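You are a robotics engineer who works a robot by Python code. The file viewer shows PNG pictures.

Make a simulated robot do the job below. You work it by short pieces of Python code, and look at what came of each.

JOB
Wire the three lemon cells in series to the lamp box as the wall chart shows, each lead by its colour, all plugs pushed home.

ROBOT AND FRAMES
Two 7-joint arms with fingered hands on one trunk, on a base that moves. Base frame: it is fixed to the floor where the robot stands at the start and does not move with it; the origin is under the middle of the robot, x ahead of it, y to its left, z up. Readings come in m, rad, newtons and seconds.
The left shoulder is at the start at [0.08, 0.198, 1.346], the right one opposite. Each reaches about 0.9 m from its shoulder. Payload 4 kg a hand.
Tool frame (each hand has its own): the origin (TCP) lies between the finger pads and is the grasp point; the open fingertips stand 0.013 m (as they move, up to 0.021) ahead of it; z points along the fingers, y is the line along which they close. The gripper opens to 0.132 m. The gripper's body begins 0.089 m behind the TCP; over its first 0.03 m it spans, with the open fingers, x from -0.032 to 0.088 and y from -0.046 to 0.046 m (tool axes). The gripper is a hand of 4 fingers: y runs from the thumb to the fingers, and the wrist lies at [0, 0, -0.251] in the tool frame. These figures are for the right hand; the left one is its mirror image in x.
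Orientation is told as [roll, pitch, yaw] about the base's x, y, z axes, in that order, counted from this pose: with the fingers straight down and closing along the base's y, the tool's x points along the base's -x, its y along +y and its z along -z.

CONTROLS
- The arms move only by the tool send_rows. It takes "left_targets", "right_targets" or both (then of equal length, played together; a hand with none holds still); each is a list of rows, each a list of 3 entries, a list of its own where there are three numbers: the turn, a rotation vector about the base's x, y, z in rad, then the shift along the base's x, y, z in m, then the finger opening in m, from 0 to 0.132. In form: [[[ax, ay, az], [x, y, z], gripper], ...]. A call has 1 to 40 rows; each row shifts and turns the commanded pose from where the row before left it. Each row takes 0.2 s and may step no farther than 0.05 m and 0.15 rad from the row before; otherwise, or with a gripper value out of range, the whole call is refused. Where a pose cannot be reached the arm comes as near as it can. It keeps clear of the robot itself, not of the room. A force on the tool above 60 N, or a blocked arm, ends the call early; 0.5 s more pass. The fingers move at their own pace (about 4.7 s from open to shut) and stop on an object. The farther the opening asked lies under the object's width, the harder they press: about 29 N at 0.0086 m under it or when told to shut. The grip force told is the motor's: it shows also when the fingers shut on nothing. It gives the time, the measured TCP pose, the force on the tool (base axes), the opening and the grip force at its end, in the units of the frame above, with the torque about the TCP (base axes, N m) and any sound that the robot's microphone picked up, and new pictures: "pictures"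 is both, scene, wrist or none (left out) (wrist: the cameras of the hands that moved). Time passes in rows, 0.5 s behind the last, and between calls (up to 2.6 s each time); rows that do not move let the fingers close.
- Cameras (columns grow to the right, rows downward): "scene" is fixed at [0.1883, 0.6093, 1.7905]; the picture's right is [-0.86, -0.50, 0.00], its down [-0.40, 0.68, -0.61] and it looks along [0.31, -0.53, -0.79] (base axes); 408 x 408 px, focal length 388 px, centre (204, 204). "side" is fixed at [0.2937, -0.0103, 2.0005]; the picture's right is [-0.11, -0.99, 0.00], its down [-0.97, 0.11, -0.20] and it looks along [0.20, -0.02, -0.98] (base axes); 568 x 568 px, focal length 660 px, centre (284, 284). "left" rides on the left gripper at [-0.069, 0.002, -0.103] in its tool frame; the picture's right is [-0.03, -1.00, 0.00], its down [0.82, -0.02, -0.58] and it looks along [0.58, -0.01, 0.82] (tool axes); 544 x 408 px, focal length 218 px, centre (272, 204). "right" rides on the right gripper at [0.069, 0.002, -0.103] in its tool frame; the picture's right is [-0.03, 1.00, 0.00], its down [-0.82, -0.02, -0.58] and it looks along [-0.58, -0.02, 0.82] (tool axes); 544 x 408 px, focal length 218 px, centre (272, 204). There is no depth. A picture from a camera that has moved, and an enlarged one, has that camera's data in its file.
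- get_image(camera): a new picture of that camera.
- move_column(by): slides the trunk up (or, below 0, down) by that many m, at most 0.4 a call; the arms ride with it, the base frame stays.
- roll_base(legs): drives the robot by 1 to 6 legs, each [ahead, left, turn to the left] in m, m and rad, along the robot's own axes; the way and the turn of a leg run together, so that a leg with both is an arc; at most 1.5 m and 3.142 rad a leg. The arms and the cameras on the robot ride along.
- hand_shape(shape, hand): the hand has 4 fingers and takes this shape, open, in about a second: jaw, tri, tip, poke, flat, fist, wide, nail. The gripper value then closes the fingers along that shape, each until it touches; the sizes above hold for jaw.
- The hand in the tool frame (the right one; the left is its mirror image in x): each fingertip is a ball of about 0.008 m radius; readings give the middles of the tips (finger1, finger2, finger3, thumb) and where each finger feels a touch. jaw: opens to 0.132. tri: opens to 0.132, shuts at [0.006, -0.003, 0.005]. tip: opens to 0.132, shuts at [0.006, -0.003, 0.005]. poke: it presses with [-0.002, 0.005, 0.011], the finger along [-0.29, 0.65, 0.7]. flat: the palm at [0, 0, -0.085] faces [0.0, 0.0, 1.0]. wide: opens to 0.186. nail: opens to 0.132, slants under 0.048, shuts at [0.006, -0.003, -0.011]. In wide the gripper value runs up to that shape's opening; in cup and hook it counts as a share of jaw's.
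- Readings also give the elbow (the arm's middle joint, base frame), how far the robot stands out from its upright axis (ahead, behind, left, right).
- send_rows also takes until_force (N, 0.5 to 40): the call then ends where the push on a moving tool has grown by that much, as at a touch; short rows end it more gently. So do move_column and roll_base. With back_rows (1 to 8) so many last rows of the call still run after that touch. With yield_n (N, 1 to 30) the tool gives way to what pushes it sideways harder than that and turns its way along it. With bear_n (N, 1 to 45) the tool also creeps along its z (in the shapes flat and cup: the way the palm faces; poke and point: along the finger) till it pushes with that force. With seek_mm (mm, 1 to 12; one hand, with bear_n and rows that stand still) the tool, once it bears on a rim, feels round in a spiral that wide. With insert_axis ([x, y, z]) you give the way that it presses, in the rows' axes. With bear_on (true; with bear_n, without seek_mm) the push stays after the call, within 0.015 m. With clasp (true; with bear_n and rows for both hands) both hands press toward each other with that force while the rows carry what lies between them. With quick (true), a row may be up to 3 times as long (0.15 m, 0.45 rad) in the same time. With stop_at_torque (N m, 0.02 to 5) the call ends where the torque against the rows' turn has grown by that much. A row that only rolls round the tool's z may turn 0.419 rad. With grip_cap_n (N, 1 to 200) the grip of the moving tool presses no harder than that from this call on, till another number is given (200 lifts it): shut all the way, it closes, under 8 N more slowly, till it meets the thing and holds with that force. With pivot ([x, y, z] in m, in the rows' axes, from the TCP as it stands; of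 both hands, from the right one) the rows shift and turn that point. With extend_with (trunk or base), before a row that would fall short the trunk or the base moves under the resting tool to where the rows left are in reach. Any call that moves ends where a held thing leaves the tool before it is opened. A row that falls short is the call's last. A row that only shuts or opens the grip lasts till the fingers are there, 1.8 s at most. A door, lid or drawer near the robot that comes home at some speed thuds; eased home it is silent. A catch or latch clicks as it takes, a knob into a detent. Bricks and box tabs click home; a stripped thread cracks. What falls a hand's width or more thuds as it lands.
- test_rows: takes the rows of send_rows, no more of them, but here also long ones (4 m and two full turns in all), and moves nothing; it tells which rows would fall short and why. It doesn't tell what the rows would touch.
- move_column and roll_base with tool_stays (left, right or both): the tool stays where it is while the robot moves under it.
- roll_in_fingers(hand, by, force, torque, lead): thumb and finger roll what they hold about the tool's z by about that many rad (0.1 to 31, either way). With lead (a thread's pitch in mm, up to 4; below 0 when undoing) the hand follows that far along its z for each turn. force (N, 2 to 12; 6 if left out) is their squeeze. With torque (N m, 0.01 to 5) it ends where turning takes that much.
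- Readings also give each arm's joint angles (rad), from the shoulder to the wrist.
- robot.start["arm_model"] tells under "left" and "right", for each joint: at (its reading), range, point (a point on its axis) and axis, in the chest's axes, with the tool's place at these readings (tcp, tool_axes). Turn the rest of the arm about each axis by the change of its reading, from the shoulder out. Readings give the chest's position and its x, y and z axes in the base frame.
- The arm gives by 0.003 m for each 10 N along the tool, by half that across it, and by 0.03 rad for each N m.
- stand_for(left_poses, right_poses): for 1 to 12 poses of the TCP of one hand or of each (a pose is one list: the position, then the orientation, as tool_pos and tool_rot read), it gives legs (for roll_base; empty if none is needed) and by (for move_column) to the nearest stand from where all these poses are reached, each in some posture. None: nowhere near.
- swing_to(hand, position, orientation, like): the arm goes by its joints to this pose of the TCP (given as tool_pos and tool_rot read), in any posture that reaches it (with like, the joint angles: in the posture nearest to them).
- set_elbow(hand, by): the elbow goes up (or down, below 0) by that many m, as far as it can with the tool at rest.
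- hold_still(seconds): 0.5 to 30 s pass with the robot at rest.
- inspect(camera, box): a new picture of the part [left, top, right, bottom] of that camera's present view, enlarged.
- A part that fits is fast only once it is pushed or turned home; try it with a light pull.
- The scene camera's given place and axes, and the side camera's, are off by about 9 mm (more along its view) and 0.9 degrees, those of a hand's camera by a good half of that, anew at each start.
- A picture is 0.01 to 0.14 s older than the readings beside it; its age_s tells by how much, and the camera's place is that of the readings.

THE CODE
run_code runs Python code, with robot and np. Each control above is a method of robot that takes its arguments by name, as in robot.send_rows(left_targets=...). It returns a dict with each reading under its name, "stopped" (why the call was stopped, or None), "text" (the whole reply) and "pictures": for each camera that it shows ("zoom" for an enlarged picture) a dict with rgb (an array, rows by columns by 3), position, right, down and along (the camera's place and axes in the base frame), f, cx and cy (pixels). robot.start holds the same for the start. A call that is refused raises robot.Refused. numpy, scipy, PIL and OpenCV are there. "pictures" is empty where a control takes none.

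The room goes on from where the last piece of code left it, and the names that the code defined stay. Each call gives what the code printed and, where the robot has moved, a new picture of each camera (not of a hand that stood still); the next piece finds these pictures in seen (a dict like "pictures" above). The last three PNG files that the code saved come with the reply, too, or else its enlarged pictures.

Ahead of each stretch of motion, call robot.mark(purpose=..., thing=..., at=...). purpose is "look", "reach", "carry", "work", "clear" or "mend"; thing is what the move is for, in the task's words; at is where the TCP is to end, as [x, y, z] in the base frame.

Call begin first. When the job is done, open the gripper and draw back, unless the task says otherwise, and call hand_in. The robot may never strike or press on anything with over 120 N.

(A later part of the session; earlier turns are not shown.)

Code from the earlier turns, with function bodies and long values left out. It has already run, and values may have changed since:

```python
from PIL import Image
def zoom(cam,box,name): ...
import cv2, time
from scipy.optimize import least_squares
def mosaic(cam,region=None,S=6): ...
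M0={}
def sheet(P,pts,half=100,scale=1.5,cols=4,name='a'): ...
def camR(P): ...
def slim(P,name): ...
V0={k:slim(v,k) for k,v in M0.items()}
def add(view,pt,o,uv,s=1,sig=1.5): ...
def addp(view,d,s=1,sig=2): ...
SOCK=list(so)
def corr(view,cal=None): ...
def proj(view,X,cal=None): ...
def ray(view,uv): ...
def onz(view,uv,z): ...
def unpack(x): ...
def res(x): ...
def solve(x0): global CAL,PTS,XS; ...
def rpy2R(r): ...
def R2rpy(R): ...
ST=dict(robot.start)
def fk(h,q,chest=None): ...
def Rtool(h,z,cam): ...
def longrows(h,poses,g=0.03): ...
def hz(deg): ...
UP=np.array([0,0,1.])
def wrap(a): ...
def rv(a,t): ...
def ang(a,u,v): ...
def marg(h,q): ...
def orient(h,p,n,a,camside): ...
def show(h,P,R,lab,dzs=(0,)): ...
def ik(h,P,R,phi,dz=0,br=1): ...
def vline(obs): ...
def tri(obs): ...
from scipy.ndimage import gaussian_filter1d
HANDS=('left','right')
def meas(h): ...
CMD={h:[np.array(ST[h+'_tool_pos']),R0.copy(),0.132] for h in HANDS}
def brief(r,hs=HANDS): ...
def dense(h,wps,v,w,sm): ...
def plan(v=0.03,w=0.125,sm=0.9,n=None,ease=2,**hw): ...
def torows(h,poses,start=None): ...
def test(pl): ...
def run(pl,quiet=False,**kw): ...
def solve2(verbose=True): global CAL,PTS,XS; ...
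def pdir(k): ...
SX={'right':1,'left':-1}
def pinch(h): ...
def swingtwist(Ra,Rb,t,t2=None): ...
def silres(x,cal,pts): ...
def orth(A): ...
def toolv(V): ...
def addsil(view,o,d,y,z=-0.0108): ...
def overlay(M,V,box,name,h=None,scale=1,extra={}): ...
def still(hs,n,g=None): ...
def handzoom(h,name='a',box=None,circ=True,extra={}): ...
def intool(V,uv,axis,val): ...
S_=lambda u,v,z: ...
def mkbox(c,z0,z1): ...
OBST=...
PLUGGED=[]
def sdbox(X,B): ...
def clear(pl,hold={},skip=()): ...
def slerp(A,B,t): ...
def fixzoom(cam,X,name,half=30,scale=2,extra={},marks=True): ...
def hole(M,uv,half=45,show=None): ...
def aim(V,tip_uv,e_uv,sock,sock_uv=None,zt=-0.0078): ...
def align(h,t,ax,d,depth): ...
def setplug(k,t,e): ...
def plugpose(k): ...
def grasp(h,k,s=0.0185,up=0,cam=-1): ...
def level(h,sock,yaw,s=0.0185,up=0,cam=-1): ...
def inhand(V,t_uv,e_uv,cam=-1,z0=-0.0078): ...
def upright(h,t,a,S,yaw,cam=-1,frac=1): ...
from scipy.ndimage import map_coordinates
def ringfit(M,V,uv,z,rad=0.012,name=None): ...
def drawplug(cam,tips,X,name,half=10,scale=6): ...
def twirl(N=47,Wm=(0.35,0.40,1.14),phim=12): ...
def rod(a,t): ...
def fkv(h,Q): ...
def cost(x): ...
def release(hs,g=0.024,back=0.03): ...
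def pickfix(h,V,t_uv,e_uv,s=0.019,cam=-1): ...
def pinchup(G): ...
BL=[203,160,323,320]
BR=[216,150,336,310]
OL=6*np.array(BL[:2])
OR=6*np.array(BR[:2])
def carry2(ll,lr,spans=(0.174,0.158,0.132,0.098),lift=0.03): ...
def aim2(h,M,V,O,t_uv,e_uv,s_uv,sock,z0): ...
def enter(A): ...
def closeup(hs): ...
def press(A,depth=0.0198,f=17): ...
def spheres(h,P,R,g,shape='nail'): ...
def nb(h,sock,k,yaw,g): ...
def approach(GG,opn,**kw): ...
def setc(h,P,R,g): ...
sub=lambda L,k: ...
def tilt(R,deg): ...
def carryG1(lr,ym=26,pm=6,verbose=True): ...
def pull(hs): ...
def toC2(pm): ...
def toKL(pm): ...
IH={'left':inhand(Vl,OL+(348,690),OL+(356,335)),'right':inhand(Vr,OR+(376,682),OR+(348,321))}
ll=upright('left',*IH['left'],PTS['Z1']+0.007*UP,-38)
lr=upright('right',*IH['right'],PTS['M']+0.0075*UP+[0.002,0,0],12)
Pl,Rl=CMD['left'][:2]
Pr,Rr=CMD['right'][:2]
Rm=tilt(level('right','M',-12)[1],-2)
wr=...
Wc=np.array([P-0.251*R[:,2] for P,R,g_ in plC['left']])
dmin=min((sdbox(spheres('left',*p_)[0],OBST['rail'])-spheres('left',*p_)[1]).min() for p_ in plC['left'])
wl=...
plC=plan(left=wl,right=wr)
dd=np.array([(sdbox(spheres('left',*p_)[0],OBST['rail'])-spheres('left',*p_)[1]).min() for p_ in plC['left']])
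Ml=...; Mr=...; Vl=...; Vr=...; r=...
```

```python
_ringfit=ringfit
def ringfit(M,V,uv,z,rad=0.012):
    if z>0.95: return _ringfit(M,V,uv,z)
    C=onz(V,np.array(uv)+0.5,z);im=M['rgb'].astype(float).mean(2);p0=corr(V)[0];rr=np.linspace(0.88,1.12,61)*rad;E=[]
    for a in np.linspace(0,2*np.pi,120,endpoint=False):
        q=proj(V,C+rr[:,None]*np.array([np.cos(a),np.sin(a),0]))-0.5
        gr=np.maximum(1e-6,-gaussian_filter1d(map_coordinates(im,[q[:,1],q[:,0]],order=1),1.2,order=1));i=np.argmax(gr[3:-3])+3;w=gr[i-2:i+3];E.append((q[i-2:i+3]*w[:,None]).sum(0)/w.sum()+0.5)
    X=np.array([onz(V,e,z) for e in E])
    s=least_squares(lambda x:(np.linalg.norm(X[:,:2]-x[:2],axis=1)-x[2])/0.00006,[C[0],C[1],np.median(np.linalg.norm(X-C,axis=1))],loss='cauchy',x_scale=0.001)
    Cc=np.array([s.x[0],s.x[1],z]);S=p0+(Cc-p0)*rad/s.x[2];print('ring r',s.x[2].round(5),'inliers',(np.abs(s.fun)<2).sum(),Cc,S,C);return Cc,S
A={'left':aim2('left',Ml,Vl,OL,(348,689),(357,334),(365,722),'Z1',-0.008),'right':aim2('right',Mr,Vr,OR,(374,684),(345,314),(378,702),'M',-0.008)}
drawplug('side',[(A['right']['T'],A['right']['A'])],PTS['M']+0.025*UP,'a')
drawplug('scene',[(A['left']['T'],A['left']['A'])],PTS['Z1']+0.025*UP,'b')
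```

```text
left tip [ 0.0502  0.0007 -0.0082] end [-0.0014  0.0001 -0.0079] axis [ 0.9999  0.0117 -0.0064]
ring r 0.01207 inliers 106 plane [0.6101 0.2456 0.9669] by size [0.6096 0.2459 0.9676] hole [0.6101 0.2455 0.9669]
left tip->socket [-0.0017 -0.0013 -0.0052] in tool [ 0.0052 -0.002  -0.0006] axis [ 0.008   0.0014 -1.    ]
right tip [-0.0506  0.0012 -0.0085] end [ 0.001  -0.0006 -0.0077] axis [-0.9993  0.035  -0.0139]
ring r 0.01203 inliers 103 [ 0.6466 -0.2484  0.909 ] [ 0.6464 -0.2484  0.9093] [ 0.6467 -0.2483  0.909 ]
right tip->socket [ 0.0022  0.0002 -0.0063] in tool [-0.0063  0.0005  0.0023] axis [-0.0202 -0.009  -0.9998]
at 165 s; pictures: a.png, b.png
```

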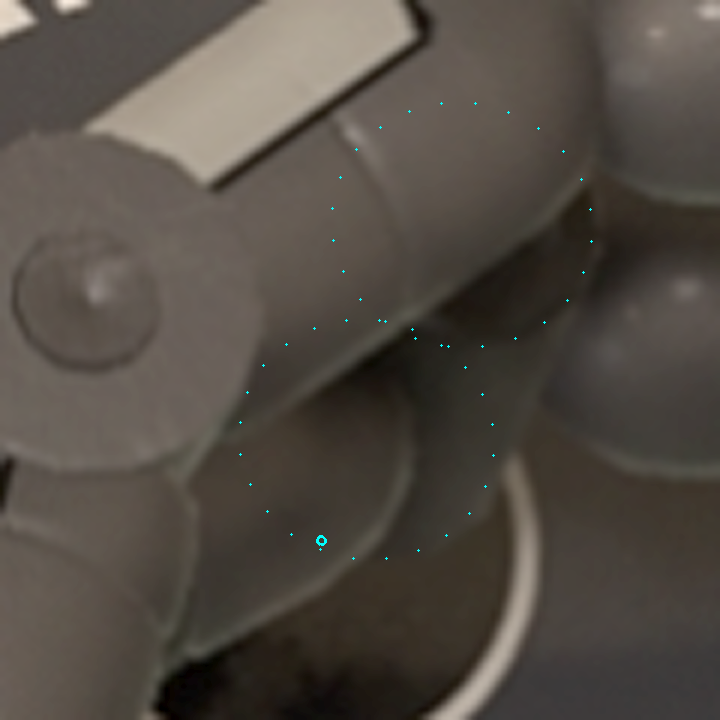

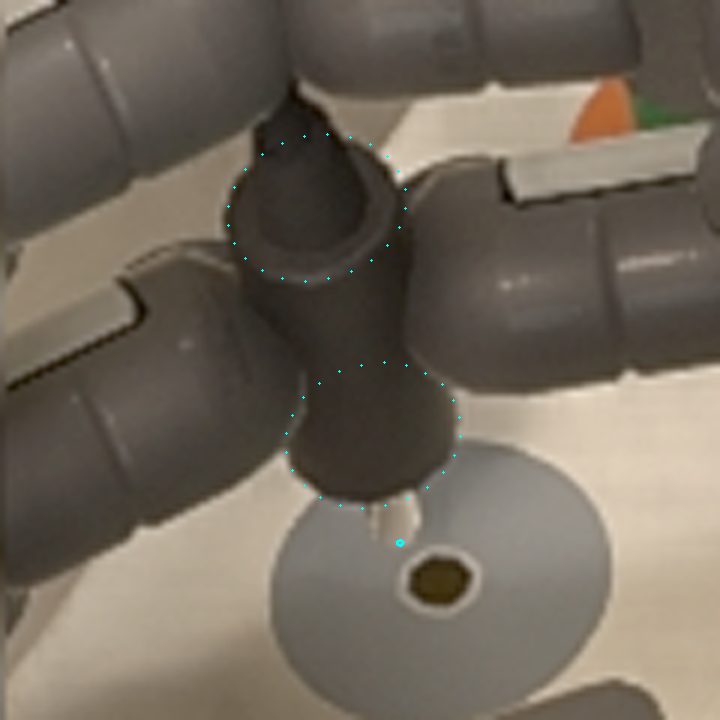

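```python
A['right']['P']=A['right']['P']+[-0.0005,0,-0.0005];A['left']['P']=A['left']['P']+[0.0003,0,-0.0005]
robot.mark(purpose='work',thing='black lead plugs into the first zinc socket and MINUS',at=(A['left']['P']-0.014*UP).tolist())
r=enter(A);closeup(HANDS)
```

```text
t 167.4 stopped: None trunk [-0.746, 0.094]
  left pos [0.6144, 0.2416, 1.0147] rot [-2.002, -1.551, 1.341] F [-0.2, -0.8, 0.0] T [0.0, -0.01, 0.02] open 0.0025 gF 13.6
    q [0.532, -0.305, 1.03, 0.763, 2.018, -1.415, 0.328] tips [[-0.0178, 0.0052, -0.0107], [0.0177, 0.0115, -0.0123], [0.0182, -0.0107, -0.0116], [-0.0187, -0.0073, -0.0118]]
    meas-cmd [-0.0002  0.0017 -0.0009] [-0.0044 -0.0022  0.0022]
  right pos [0.6524, -0.2479, 0.9563] rot [-1.859, 1.53, 1.491] F [-0.3, -0.2, -0.1] T [-0.04, -0.03, 0.01] open 0.0006 gF 13.8
    q [0.305, -0.443, 1.077, 0.665, 2.21, -0.674, -0.323] tips [[0.017, 0.0048, -0.0112], [-0.0184, 0.0108, -0.012], [-0.0173, -0.0108, -0.0119], [0.0187, -0.008, -0.011]]
    meas-cmd [-0.0046 -0.0003 -0.0018] [-0.0011  0.0046 -0.0013]
  >> left_touch: [-, [0.0181, 0.0072, -0.0107], [0.0187, -0.0059, -0.0109], -]
  >> right_touch: [-, [-0.0194, 0.0058, -0.0097], [-0.0176, -0.0064, -0.0098], -]
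  >> left joints allow a turn about the tool's z of: [3.491, -2.793]
  >> right joints allow a turn about the tool's z of: [3.491, -2.967]
  >> stops so far: 2
at 167 s; pictures: scene, right, left, side, a.png
```

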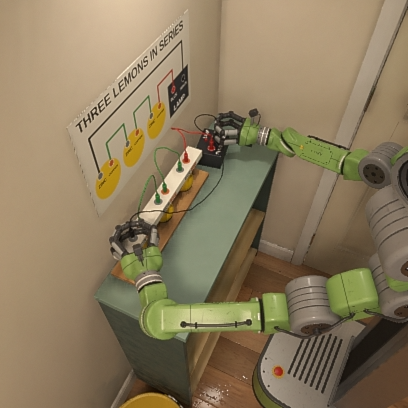

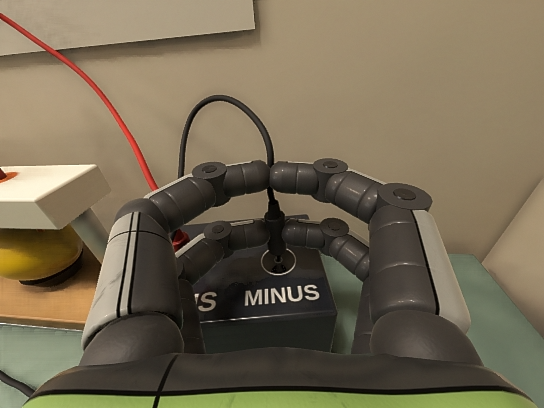

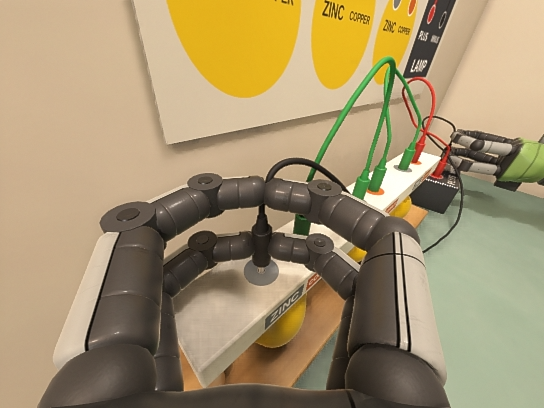

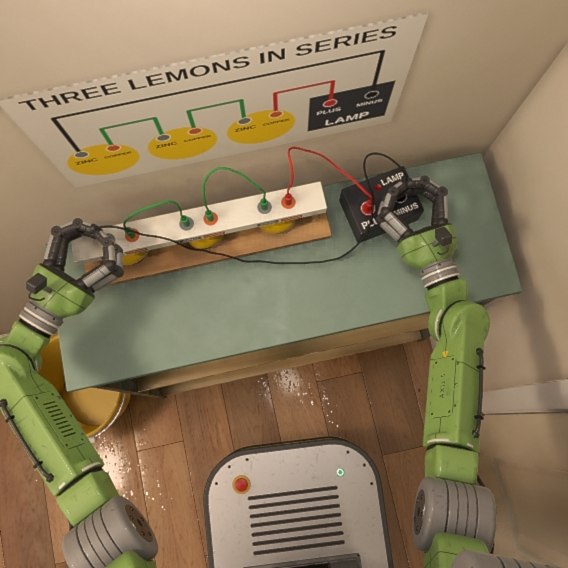

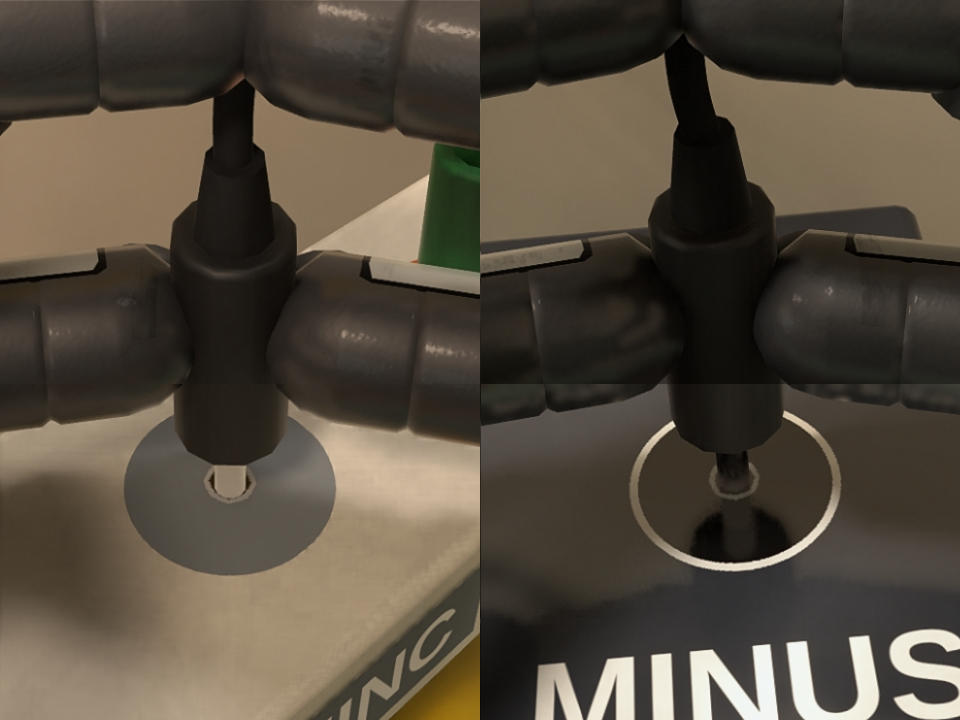

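```python
r=press(A)
if r['text'].count('snap')>=2 and not r['stopped']: r=pull(HANDS)
closeup(HANDS);p=zoom('side',[330,140,450,260],'b')
```

```text
t 169.7 stopped: None trunk [-0.746, 0.094]
  left pos [0.6155, 0.2399, 1.0047] rot [-2.478, -1.551, 1.819] F [1.6, -2.6, 14.5] T [0.02, 0.1, 0.01] open 0.0004 gF 21.9
    q [0.531, -0.274, 0.99, 0.74, 2.035, -1.415, 0.288] tips [[-0.0184, 0.0045, -0.0109], [0.0177, 0.0115, -0.0123], [0.0182, -0.0107, -0.0116], [-0.0192, -0.0054, -0.0118]]
    meas-cmd [ 0.0009 -0.      0.0059] [-0.0043 -0.0116  0.0043]
  right pos [0.6527, -0.2486, 0.9454] rot [-2.079, 1.531, 1.27] F [-0.4, 1.5, 7.8] T [0.06, 0.07, 0.0] open 0.0003 gF 21.8
    q [0.307, -0.386, 1.0, 0.654, 2.262, -0.698, -0.372] tips [[0.017, 0.0048, -0.0112], [-0.0185, 0.0099, -0.0124], [-0.0173, -0.0108, -0.0119], [0.0187, -0.008, -0.011]]
    meas-cmd [-0.0043 -0.001   0.0041] [-0.0038 -0.0039 -0.0025]
  >> left_mean force: [1.03, -2.65, 14.4]
  >> left_touch: [-, [0.019, 0.0061, -0.0091], [0.0187, -0.006, -0.0095], -]
  >> right_mean force: [0.19, 2.46, 8.51]
  >> right_touch: [-, [-0.0187, 0.0055, -0.0088], [-0.0179, -0.0054, -0.0091], -]
  >> left joints allow a turn about the tool's z of: [3.491, -2.967]
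  >> right joints allow a turn about the tool's z of: [3.665, -2.793]
  >> heard: snap
  >> stops so far: 2
at 170 s; pictures: scene, right, left, side, a.png, b.png
```

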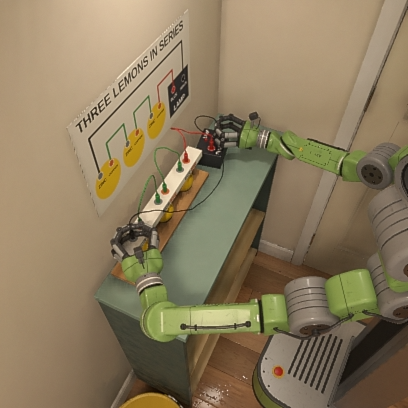

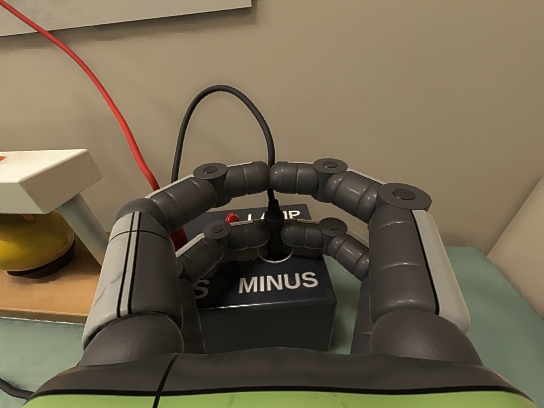

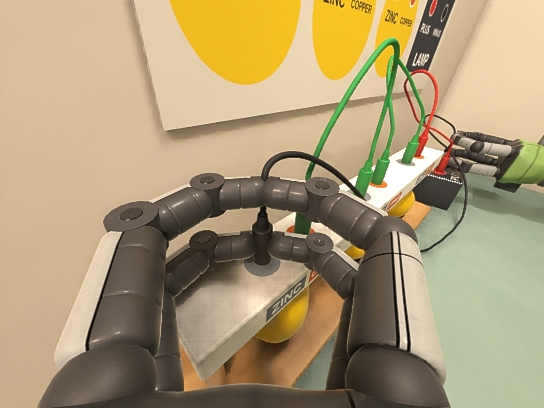

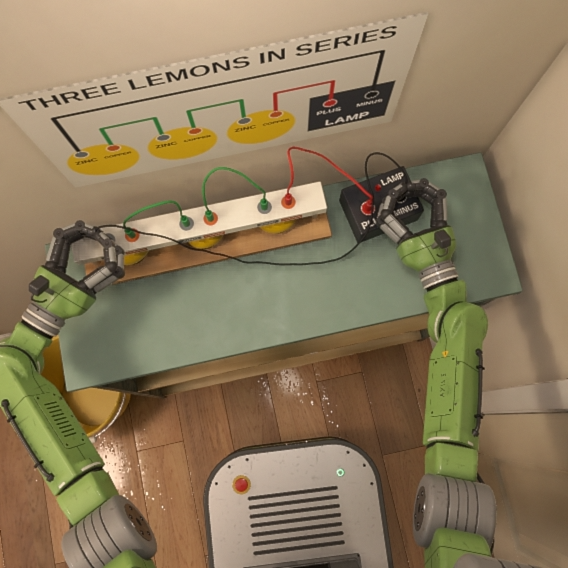

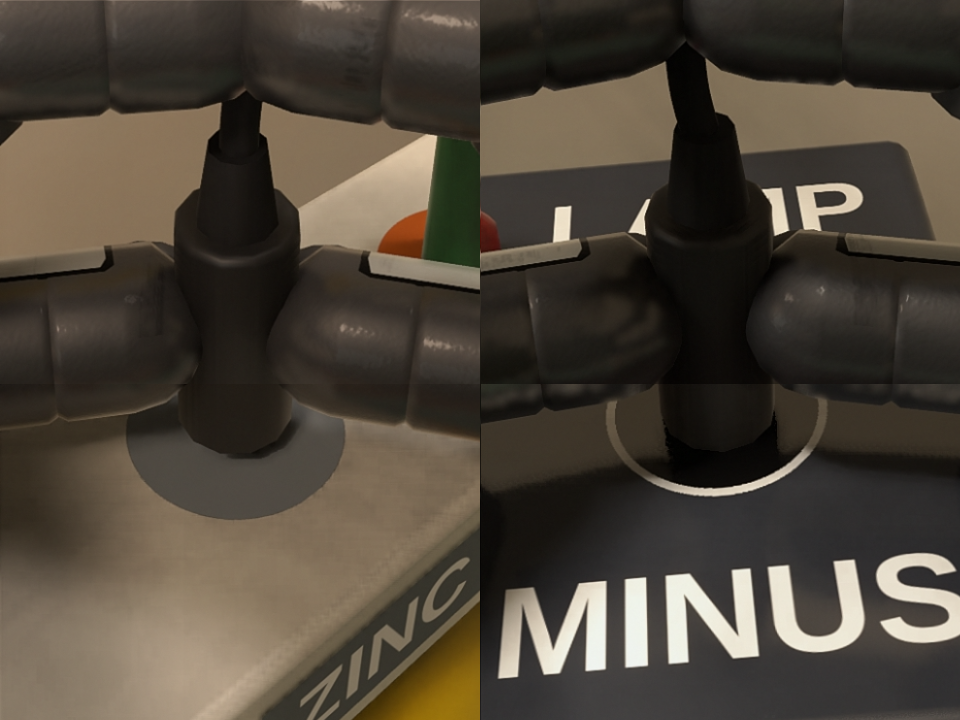

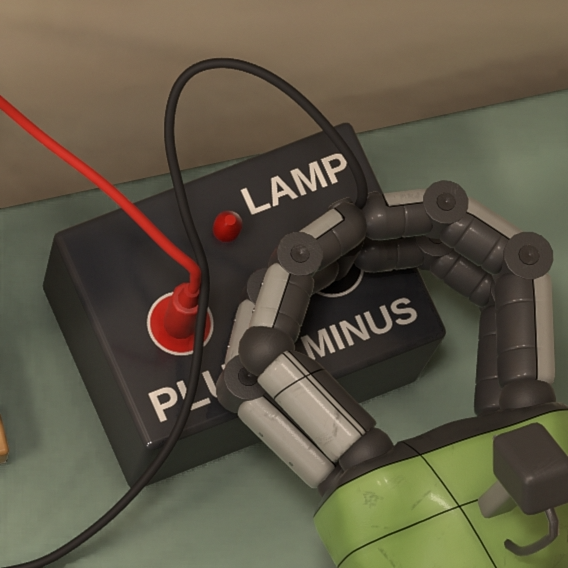

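```python
h='left';P0,R0_,g_=CMD[h]
pl_={h:[(P0+np.array([0.0003,-0.0008,0]),R0_,0.0)]+[(P0+np.array([0.0003,-0.0008,-0.0011*i]),R0_,0.0) for i in(1,2,3,3,3)]}
r=run(pl_,until_force=10,grip_cap_n=28)
closeup(HANDS);p=zoom('side',[330,140,450,260],'b')
```

```text
t 171.1 stopped: None trunk [-0.746, 0.094]
  left pos [0.6153, 0.2403, 1.0019] rot [-2.46, -1.553, 1.797] F [1.8, -2.7, 13.3] T [0.0, 0.09, 0.0] open 0.0004 gF 27.2
    q [0.531, -0.267, 0.981, 0.733, 2.039, -1.414, 0.278] tips [[-0.0184, 0.0045, -0.0109], [0.0184, 0.0105, -0.0121], [0.0182, -0.0107, -0.0116], [-0.0192, -0.0054, -0.0118]]
    meas-cmd [0.0004 0.0012 0.0064] [-0.0025 -0.0108  0.0003]
  >> left_mean force: [1.08, -2.58, 13.26]
  >> left_touch: [-, [0.0201, 0.005, -0.0097], [0.019, -0.0062, -0.0088], -]
  >> right_mean force: [0.3, 1.63, 8.09]
  >> right_touch: [-, [-0.0195, 0.0055, -0.0095], [-0.0174, -0.0061, -0.0087], -]
  >> left joints allow a turn about the tool's z of: [3.316, -2.967]
  >> heard: snap
  >> stops so far: 2
at 171 s; pictures: scene, left, side, a.png, b.png
```

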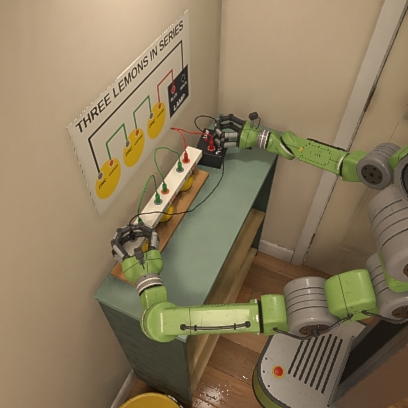

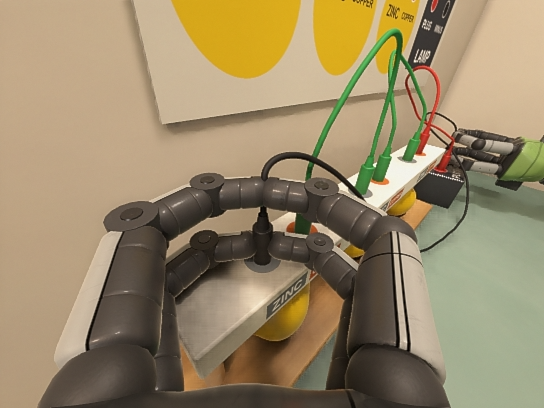

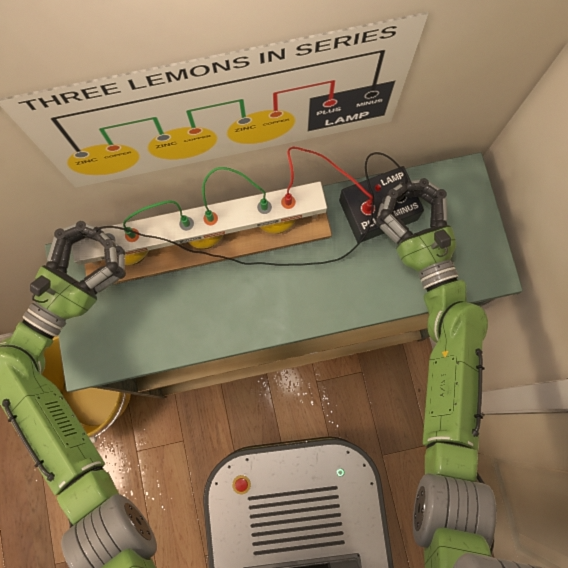

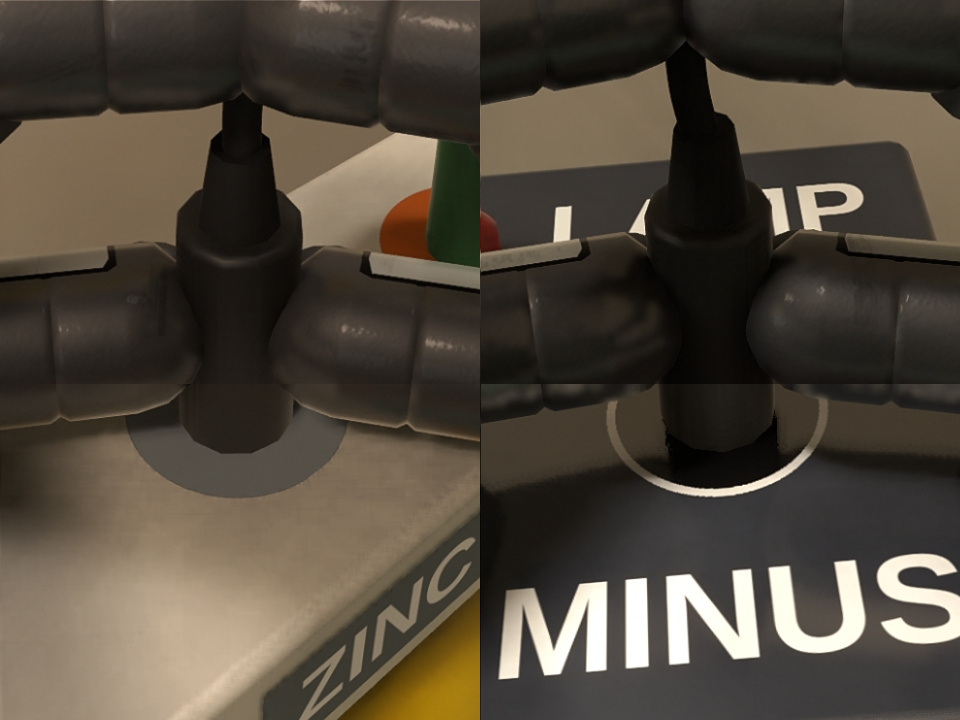

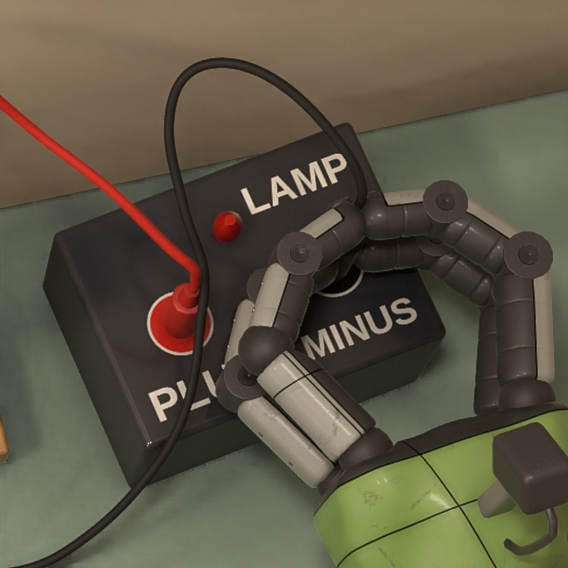

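```python
r=pull(HANDS)
if all(r[h+'_force'][2]<-0.8 for h in HANDS) and 'heard' not in r['text']:
    robot.mark(purpose='clear',thing='black lead in its sockets',at=(CMD['left'][0]-0.03*CMD['left'][1][:,2]).tolist())
    r=release(HANDS,g=0.022);PLUGGED[:]=SOCK
closeup(HANDS);p=zoom('side',[330,140,450,260],'b')
```

```text
t 172.0 stopped: None trunk [-0.746, 0.094]
  left pos [0.6154, 0.2406, 1.0018] rot [-1.873, -1.551, 1.215] F [-0.4, -0.2, -2.8] T [-0.01, 0.0, 0.0] open 0.0004 gF 27.9
    q [0.531, -0.284, 0.997, 0.747, 2.026, -1.414, 0.298] tips [[-0.0184, 0.0045, -0.0109], [0.0184, 0.0105, -0.0121], [0.0182, -0.0107, -0.0116], [-0.0192, -0.0054, -0.0118]]
    meas-cmd [ 0.0005  0.0015 -0.003 ] [-0.0037  0.0002  0.0052]
  right pos [0.6537, -0.2489, 0.9447] rot [-1.835, 1.531, 1.512] F [-2.0, 0.5, -1.0] T [-0.03, 0.02, 0.02] open 0.0003 gF 22.3
    q [0.307, -0.407, 1.023, 0.661, 2.239, -0.686, -0.351] tips [[0.017, 0.0048, -0.0112], [-0.019, 0.0107, -0.012], [-0.0173, -0.0108, -0.0119], [0.0187, -0.008, -0.011]]
    meas-cmd [-0.0033 -0.0013 -0.0032] [-0.0021  0.0056 -0.0043]
  >> left_touch: [-, [0.0199, 0.006, -0.0107], [0.0196, -0.0059, -0.01], -]
  >> right_touch: [-, [-0.0189, 0.0047, -0.0087], [-0.0162, -0.0061, -0.0084], -]
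  >> left joints allow a turn about the tool's z of: [3.491, -2.967]
  >> right joints allow a turn about the tool's z of: [3.491, -2.967]
  >> stops so far: 2
t 174.6 stopped: None trunk [-0.746, 0.094]
  left pos [0.5906, 0.2579, 1.0053] rot [-1.983, -1.552, 1.322] F [-0.4, -0.3, 0.6] T [0.0, -0.02, 0.0] open 0.0227 gF 0.0
    q [0.606, -0.339, 1.023, 0.785, 2.051, -1.508, 0.346] tips [[-0.0178, 0.0198, -0.0113], [0.0177, 0.0186, -0.0105], [0.0176, -0.0199, -0.0109], [-0.0193, -0.0188, -0.0109]]
    meas-cmd [-0.0007  0.0003 -0.0016] [-0.0034 -0.0021  0.0022]
  right pos [0.6228, -0.2526, 0.949] rot [-1.925, 1.531, 1.426] F [0.4, -0.4, 0.6] T [0.04, -0.02, -0.01] open 0.0227 gF 0.0
    q [0.346, -0.531, 1.075, 0.735, 2.213, -0.726, -0.311] tips [[0.0183, 0.0191, -0.0114], [-0.0186, 0.0187, -0.0117], [-0.0177, -0.0196, -0.0109], [0.0191, -0.0193, -0.0107]]
    meas-cmd [-0.0049  0.0013 -0.0017] [-0.0024  0.0021 -0.0004]
  >> left joints allow a turn about the tool's z of: [3.491, -2.793]
  >> right joints allow a turn about the tool's z of: [3.491, -2.967]
  >> stops so far: 2
at 175 s; pictures: scene, right, left, side, a.png, b.png
```

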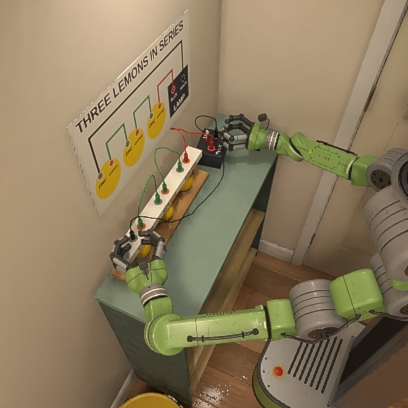

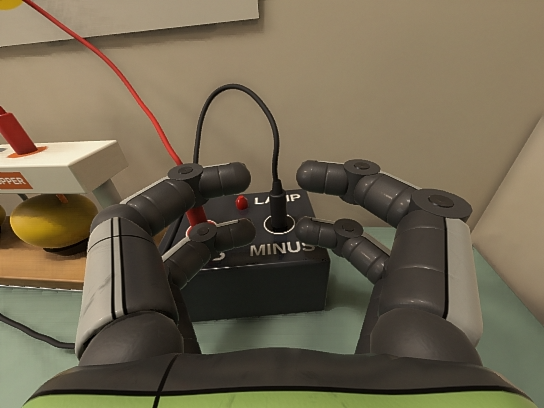

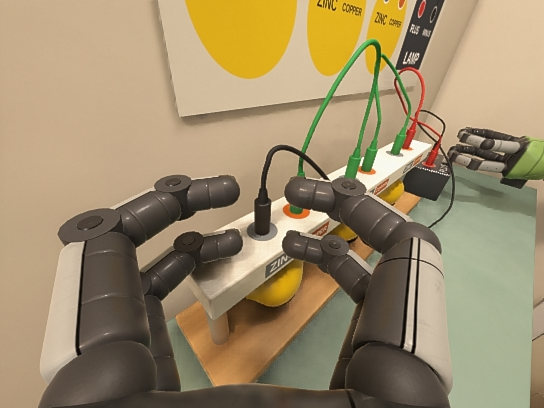

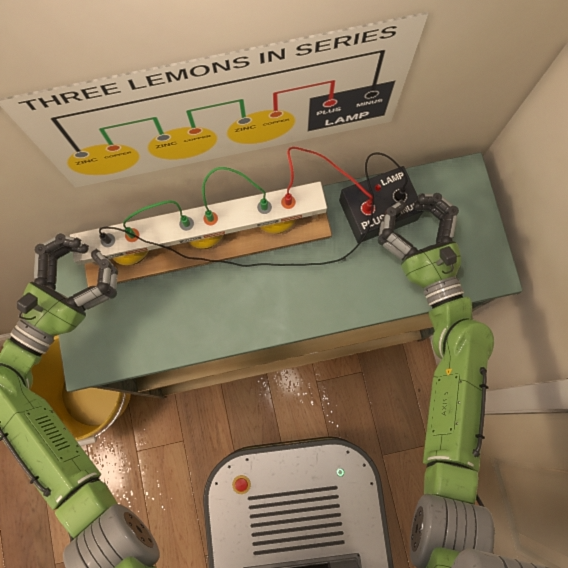

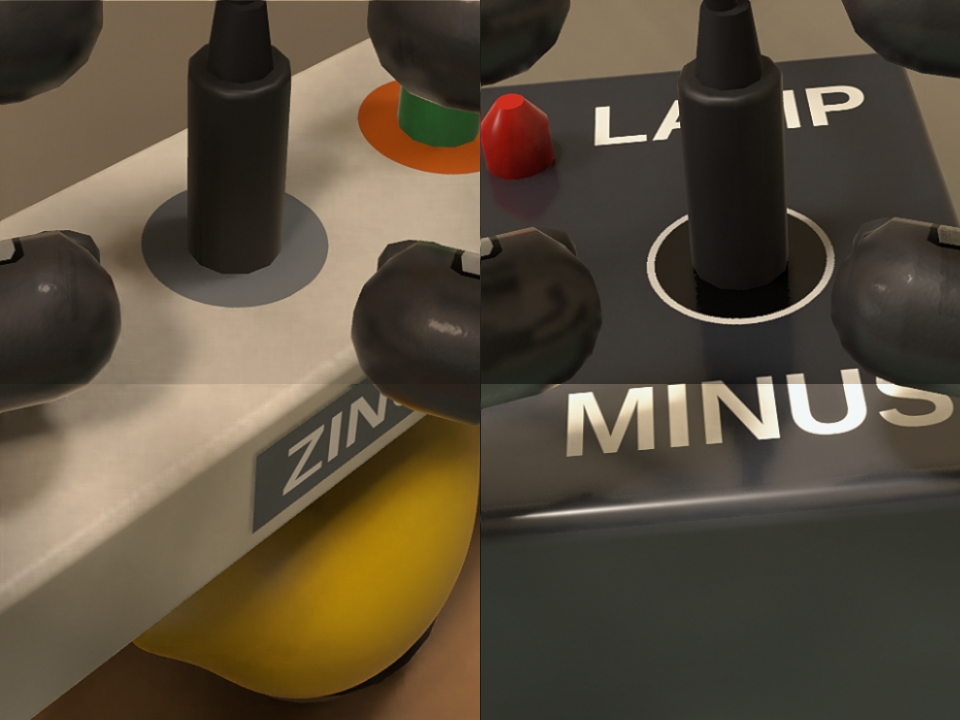

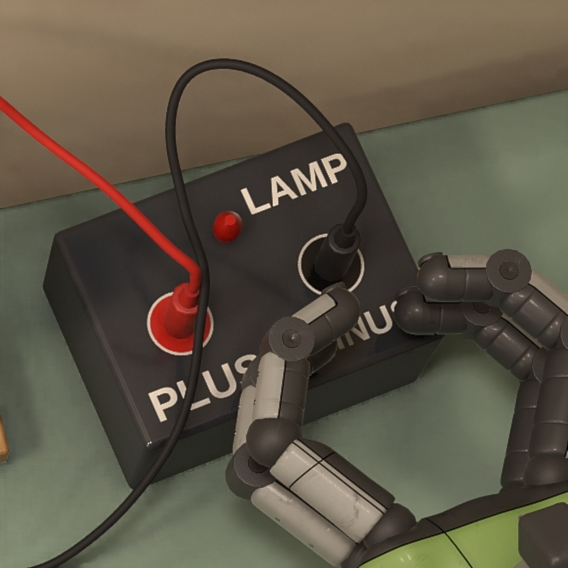

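```python
Ms=mosaic('scene',[115,120,235,250]);tiles=[]
for k in SOCK:
    c=proj(V0['scene'],PTS[k]+0.018*UP).astype(int);o=c-80
    im=cv2.resize(Ms['rgb'][o[1]:o[1]+160,o[0]:o[0]+160],None,fx=2,fy=2,interpolation=cv2.INTER_CUBIC);im=np.clip(255*(im/255.)**0.7,0,255).astype(np.uint8)
    for s_,rd in((0,0.006),(0.028,0.006),(0.0377,0.0028)):
        for th in np.linspace(0,2*np.pi,16,endpoint=False):
            q=(proj(V0['scene'],PTS[k]+UP*s_+rd*hz(np.degrees(th)))-o)*2;cv2.circle(im,(int(q[0]),int(q[1])),1,(0,255,255),-1)
    cv2.putText(im,k,(4,18),cv2.FONT_HERSHEY_SIMPLEX,0.6,(0,0,255),2);tiles.append(im)
Image.fromarray(np.vstack([np.hstack(tiles[:4]),np.hstack(tiles[4:])])).save('a.png')
Mn=mosaic('side',[40,145,530,400])
Image.fromarray(cv2.resize(np.hstack([M_['rgb'][1020:1220,2170:2420] for M_ in(M0['side'],Mn)]),None,fx=2,fy=2)).save('b.png')
p=zoom('side',[20,0,440,300],'c')
```

```text
at 175 s; pictures: a.png, b.png, c.png
```

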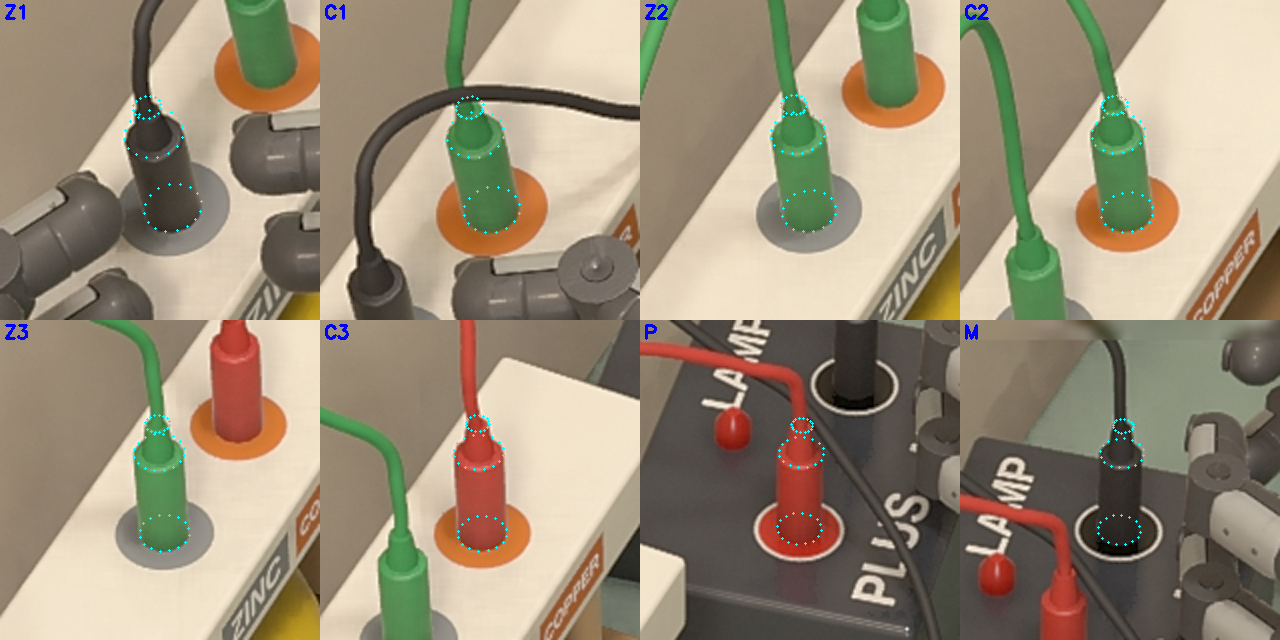

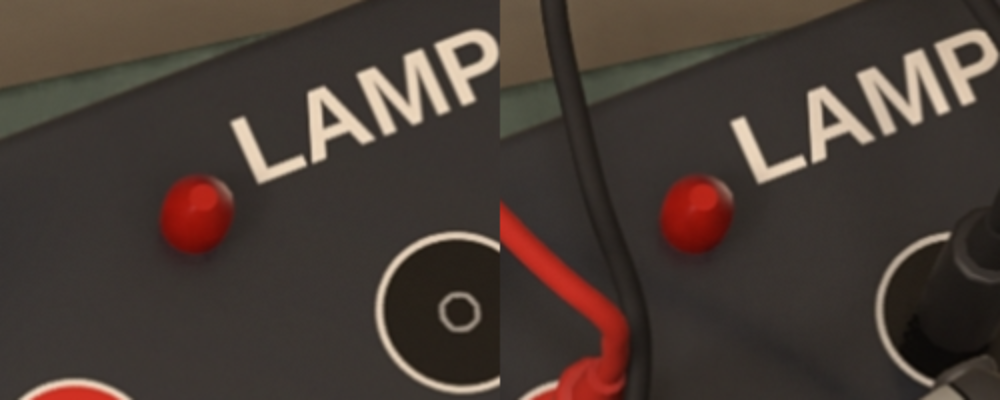

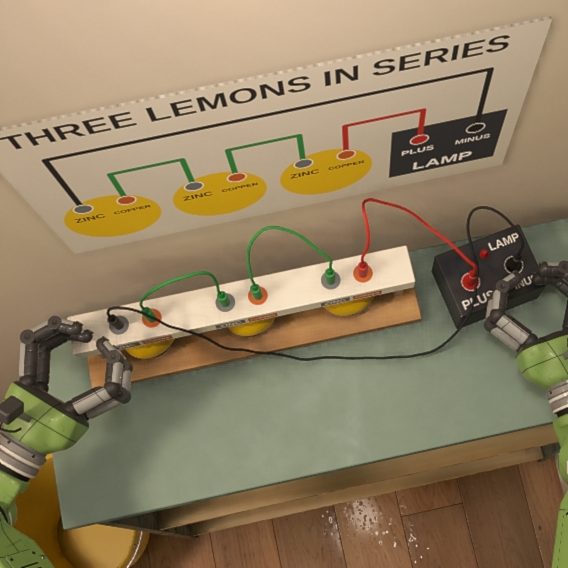

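```python
for uv in[(346,257),(358,257),(332,340),(322,330),(260,352),(203,352),(168,287),(345,234)]: print(uv,onz(V0['left'],6*np.array(uv),0))
Image.fromarray(cv2.resize(robot.start['pictures']['left']['rgb'][130:400,180:420],None,fx=3,fy=3,interpolation=cv2.INTER_CUBIC)).save('a.png')
```

```text
(346, 257) [-0.6781 -0.0577  0.    ]
(358, 257) [-0.6752 -0.146   0.    ]
(332, 340) [-2.0053 -0.2084  0.    ]
(322, 330) [-1.7858 -0.0629  0.    ]
(260, 352) [-2.3356  0.5739  0.    ]
(203, 352) [-2.3566  1.239   0.    ]
(168, 287) [-1.0917  1.3408  0.    ]
(345, 234) [-0.4506  0.0012  0.    ]
at 175 s; pictures: a.png
```

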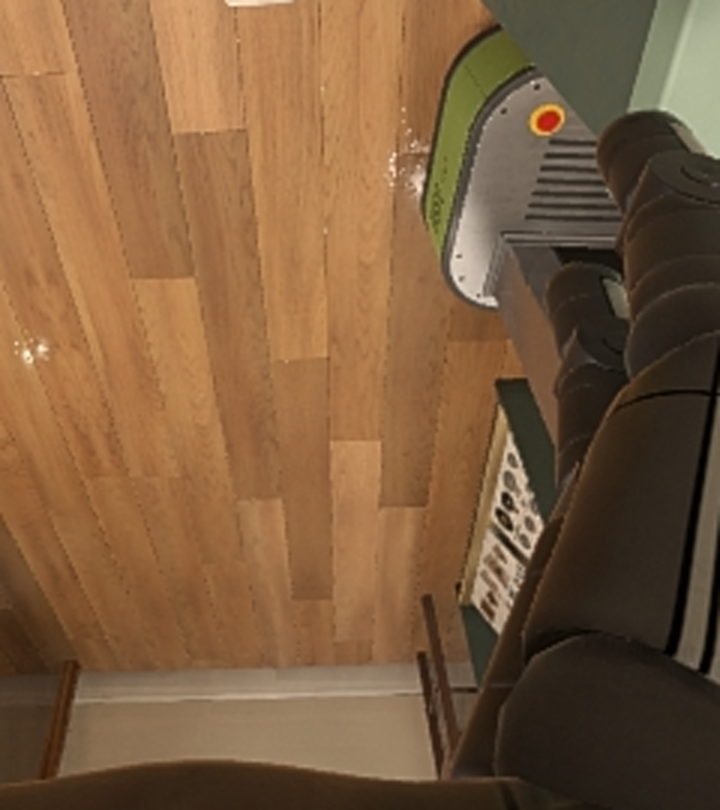

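```python
robot.mark(purpose='clear',thing='wired lemon cells and lamp box',at=(CMD['right'][0]-[0.12,0,0]).tolist())
r=robot.roll_base(legs=[[-0.12,0,0]]);ST.update(r);print(r['stopped'],r['robot x, y, heading'])
if not r['stopped']:
    z=[[[0,0,0],[0,0,0],0.065]];r=robot.send_rows(left_targets=z,right_targets=z);ST.update(r)
for h in HANDS: setc(h,*meas(h),0.065)
brief(r)
p=zoom('side',[20,0,480,300],'a');p=zoom('scene',[70,80,250,260],'b')
```

```text
None [-0.1218, -0.0017, 0.007]
t 177.8 stopped: None trunk [-0.746, 0.094]
  left pos [0.471, 0.26, 1.0046] rot [-1.989, -1.551, 1.329] F [0.4, 0.3, 0.7] T [0.02, -0.01, -0.01] open 0.0648 gF 0.1
    q [0.606, -0.339, 1.021, 0.784, 2.051, -1.508, 0.346] tips [[-0.0183, 0.0401, 0.0014], [0.0174, 0.0401, -0.0007], [0.0178, -0.041, 0.0], [-0.0178, -0.0403, 0.0004]]
    meas-cmd [0. 0. 0.] [0. 0. 0.]
  right pos [0.5065, -0.2514, 0.9488] rot [-1.922, 1.532, 1.428] F [0.8, 0.7, -0.7] T [-0.02, 0.05, 0.01] open 0.0649 gF 0.0
    q [0.346, -0.531, 1.075, 0.735, 2.213, -0.726, -0.311] tips [[0.0187, 0.0407, -0.0004], [-0.0177, 0.04, 0.0001], [-0.0177, -0.0401, -0.0002], [0.0186, -0.0399, -0.0004]]
    meas-cmd [0. 0. 0.] [0. 0. 0.]
  >> left_mean force: [0.35, 0.09, 0.25]
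  >> right_mean force: [-0.06, -0.04, 0.1]
  >> left joints allow a turn about the tool's z of: [3.491, -2.793]
  >> right joints allow a turn about the tool's z of: [3.491, -2.967]
  >> stops so far: 2
at 178 s; pictures: scene, right, left, side, a.png, b.png
```

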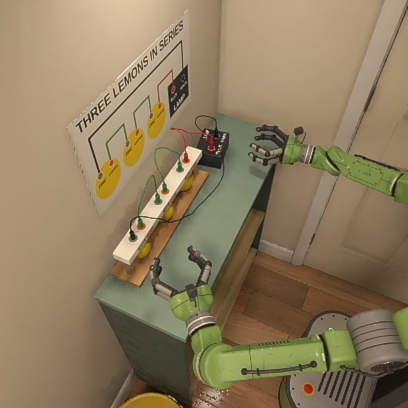

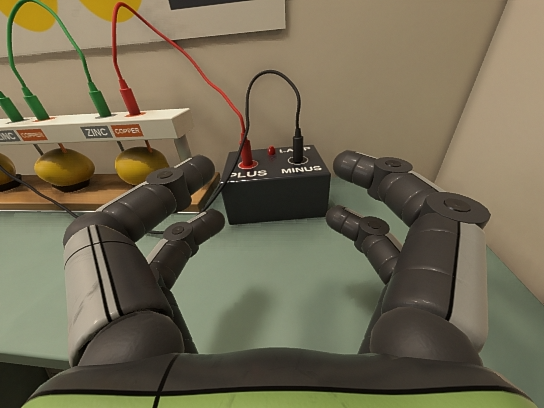

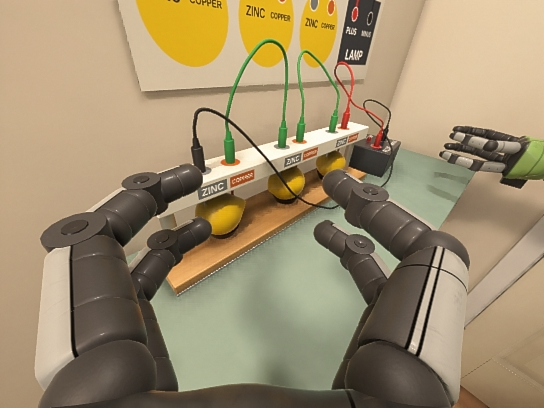

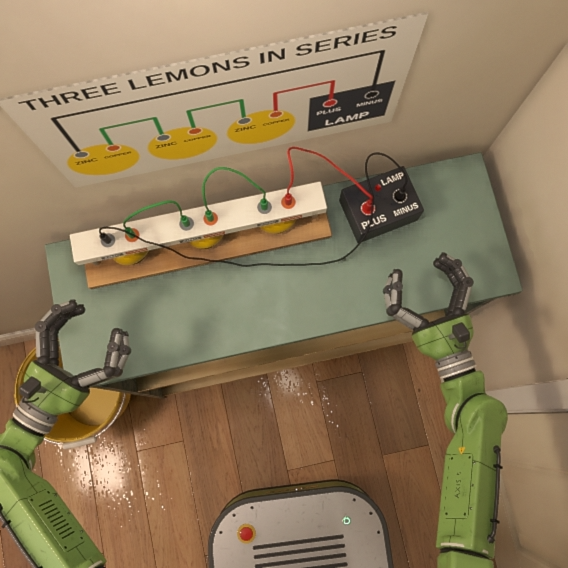

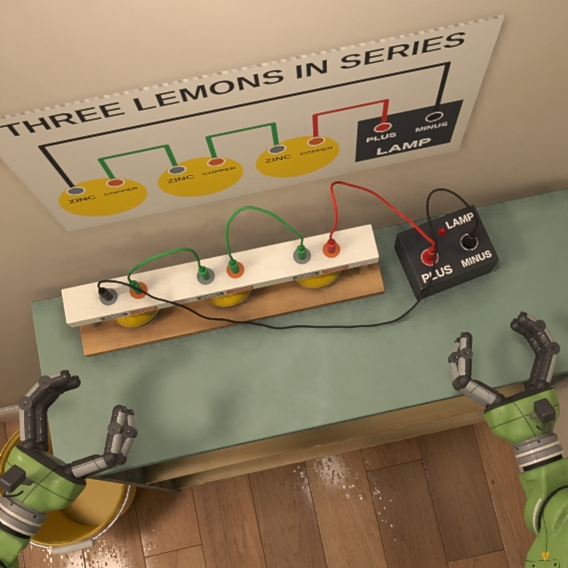

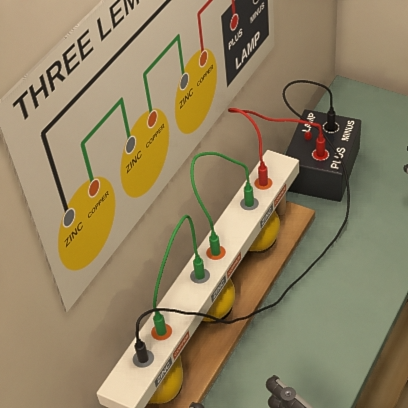

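Request:
hand_in()

```text
Handed in.
```

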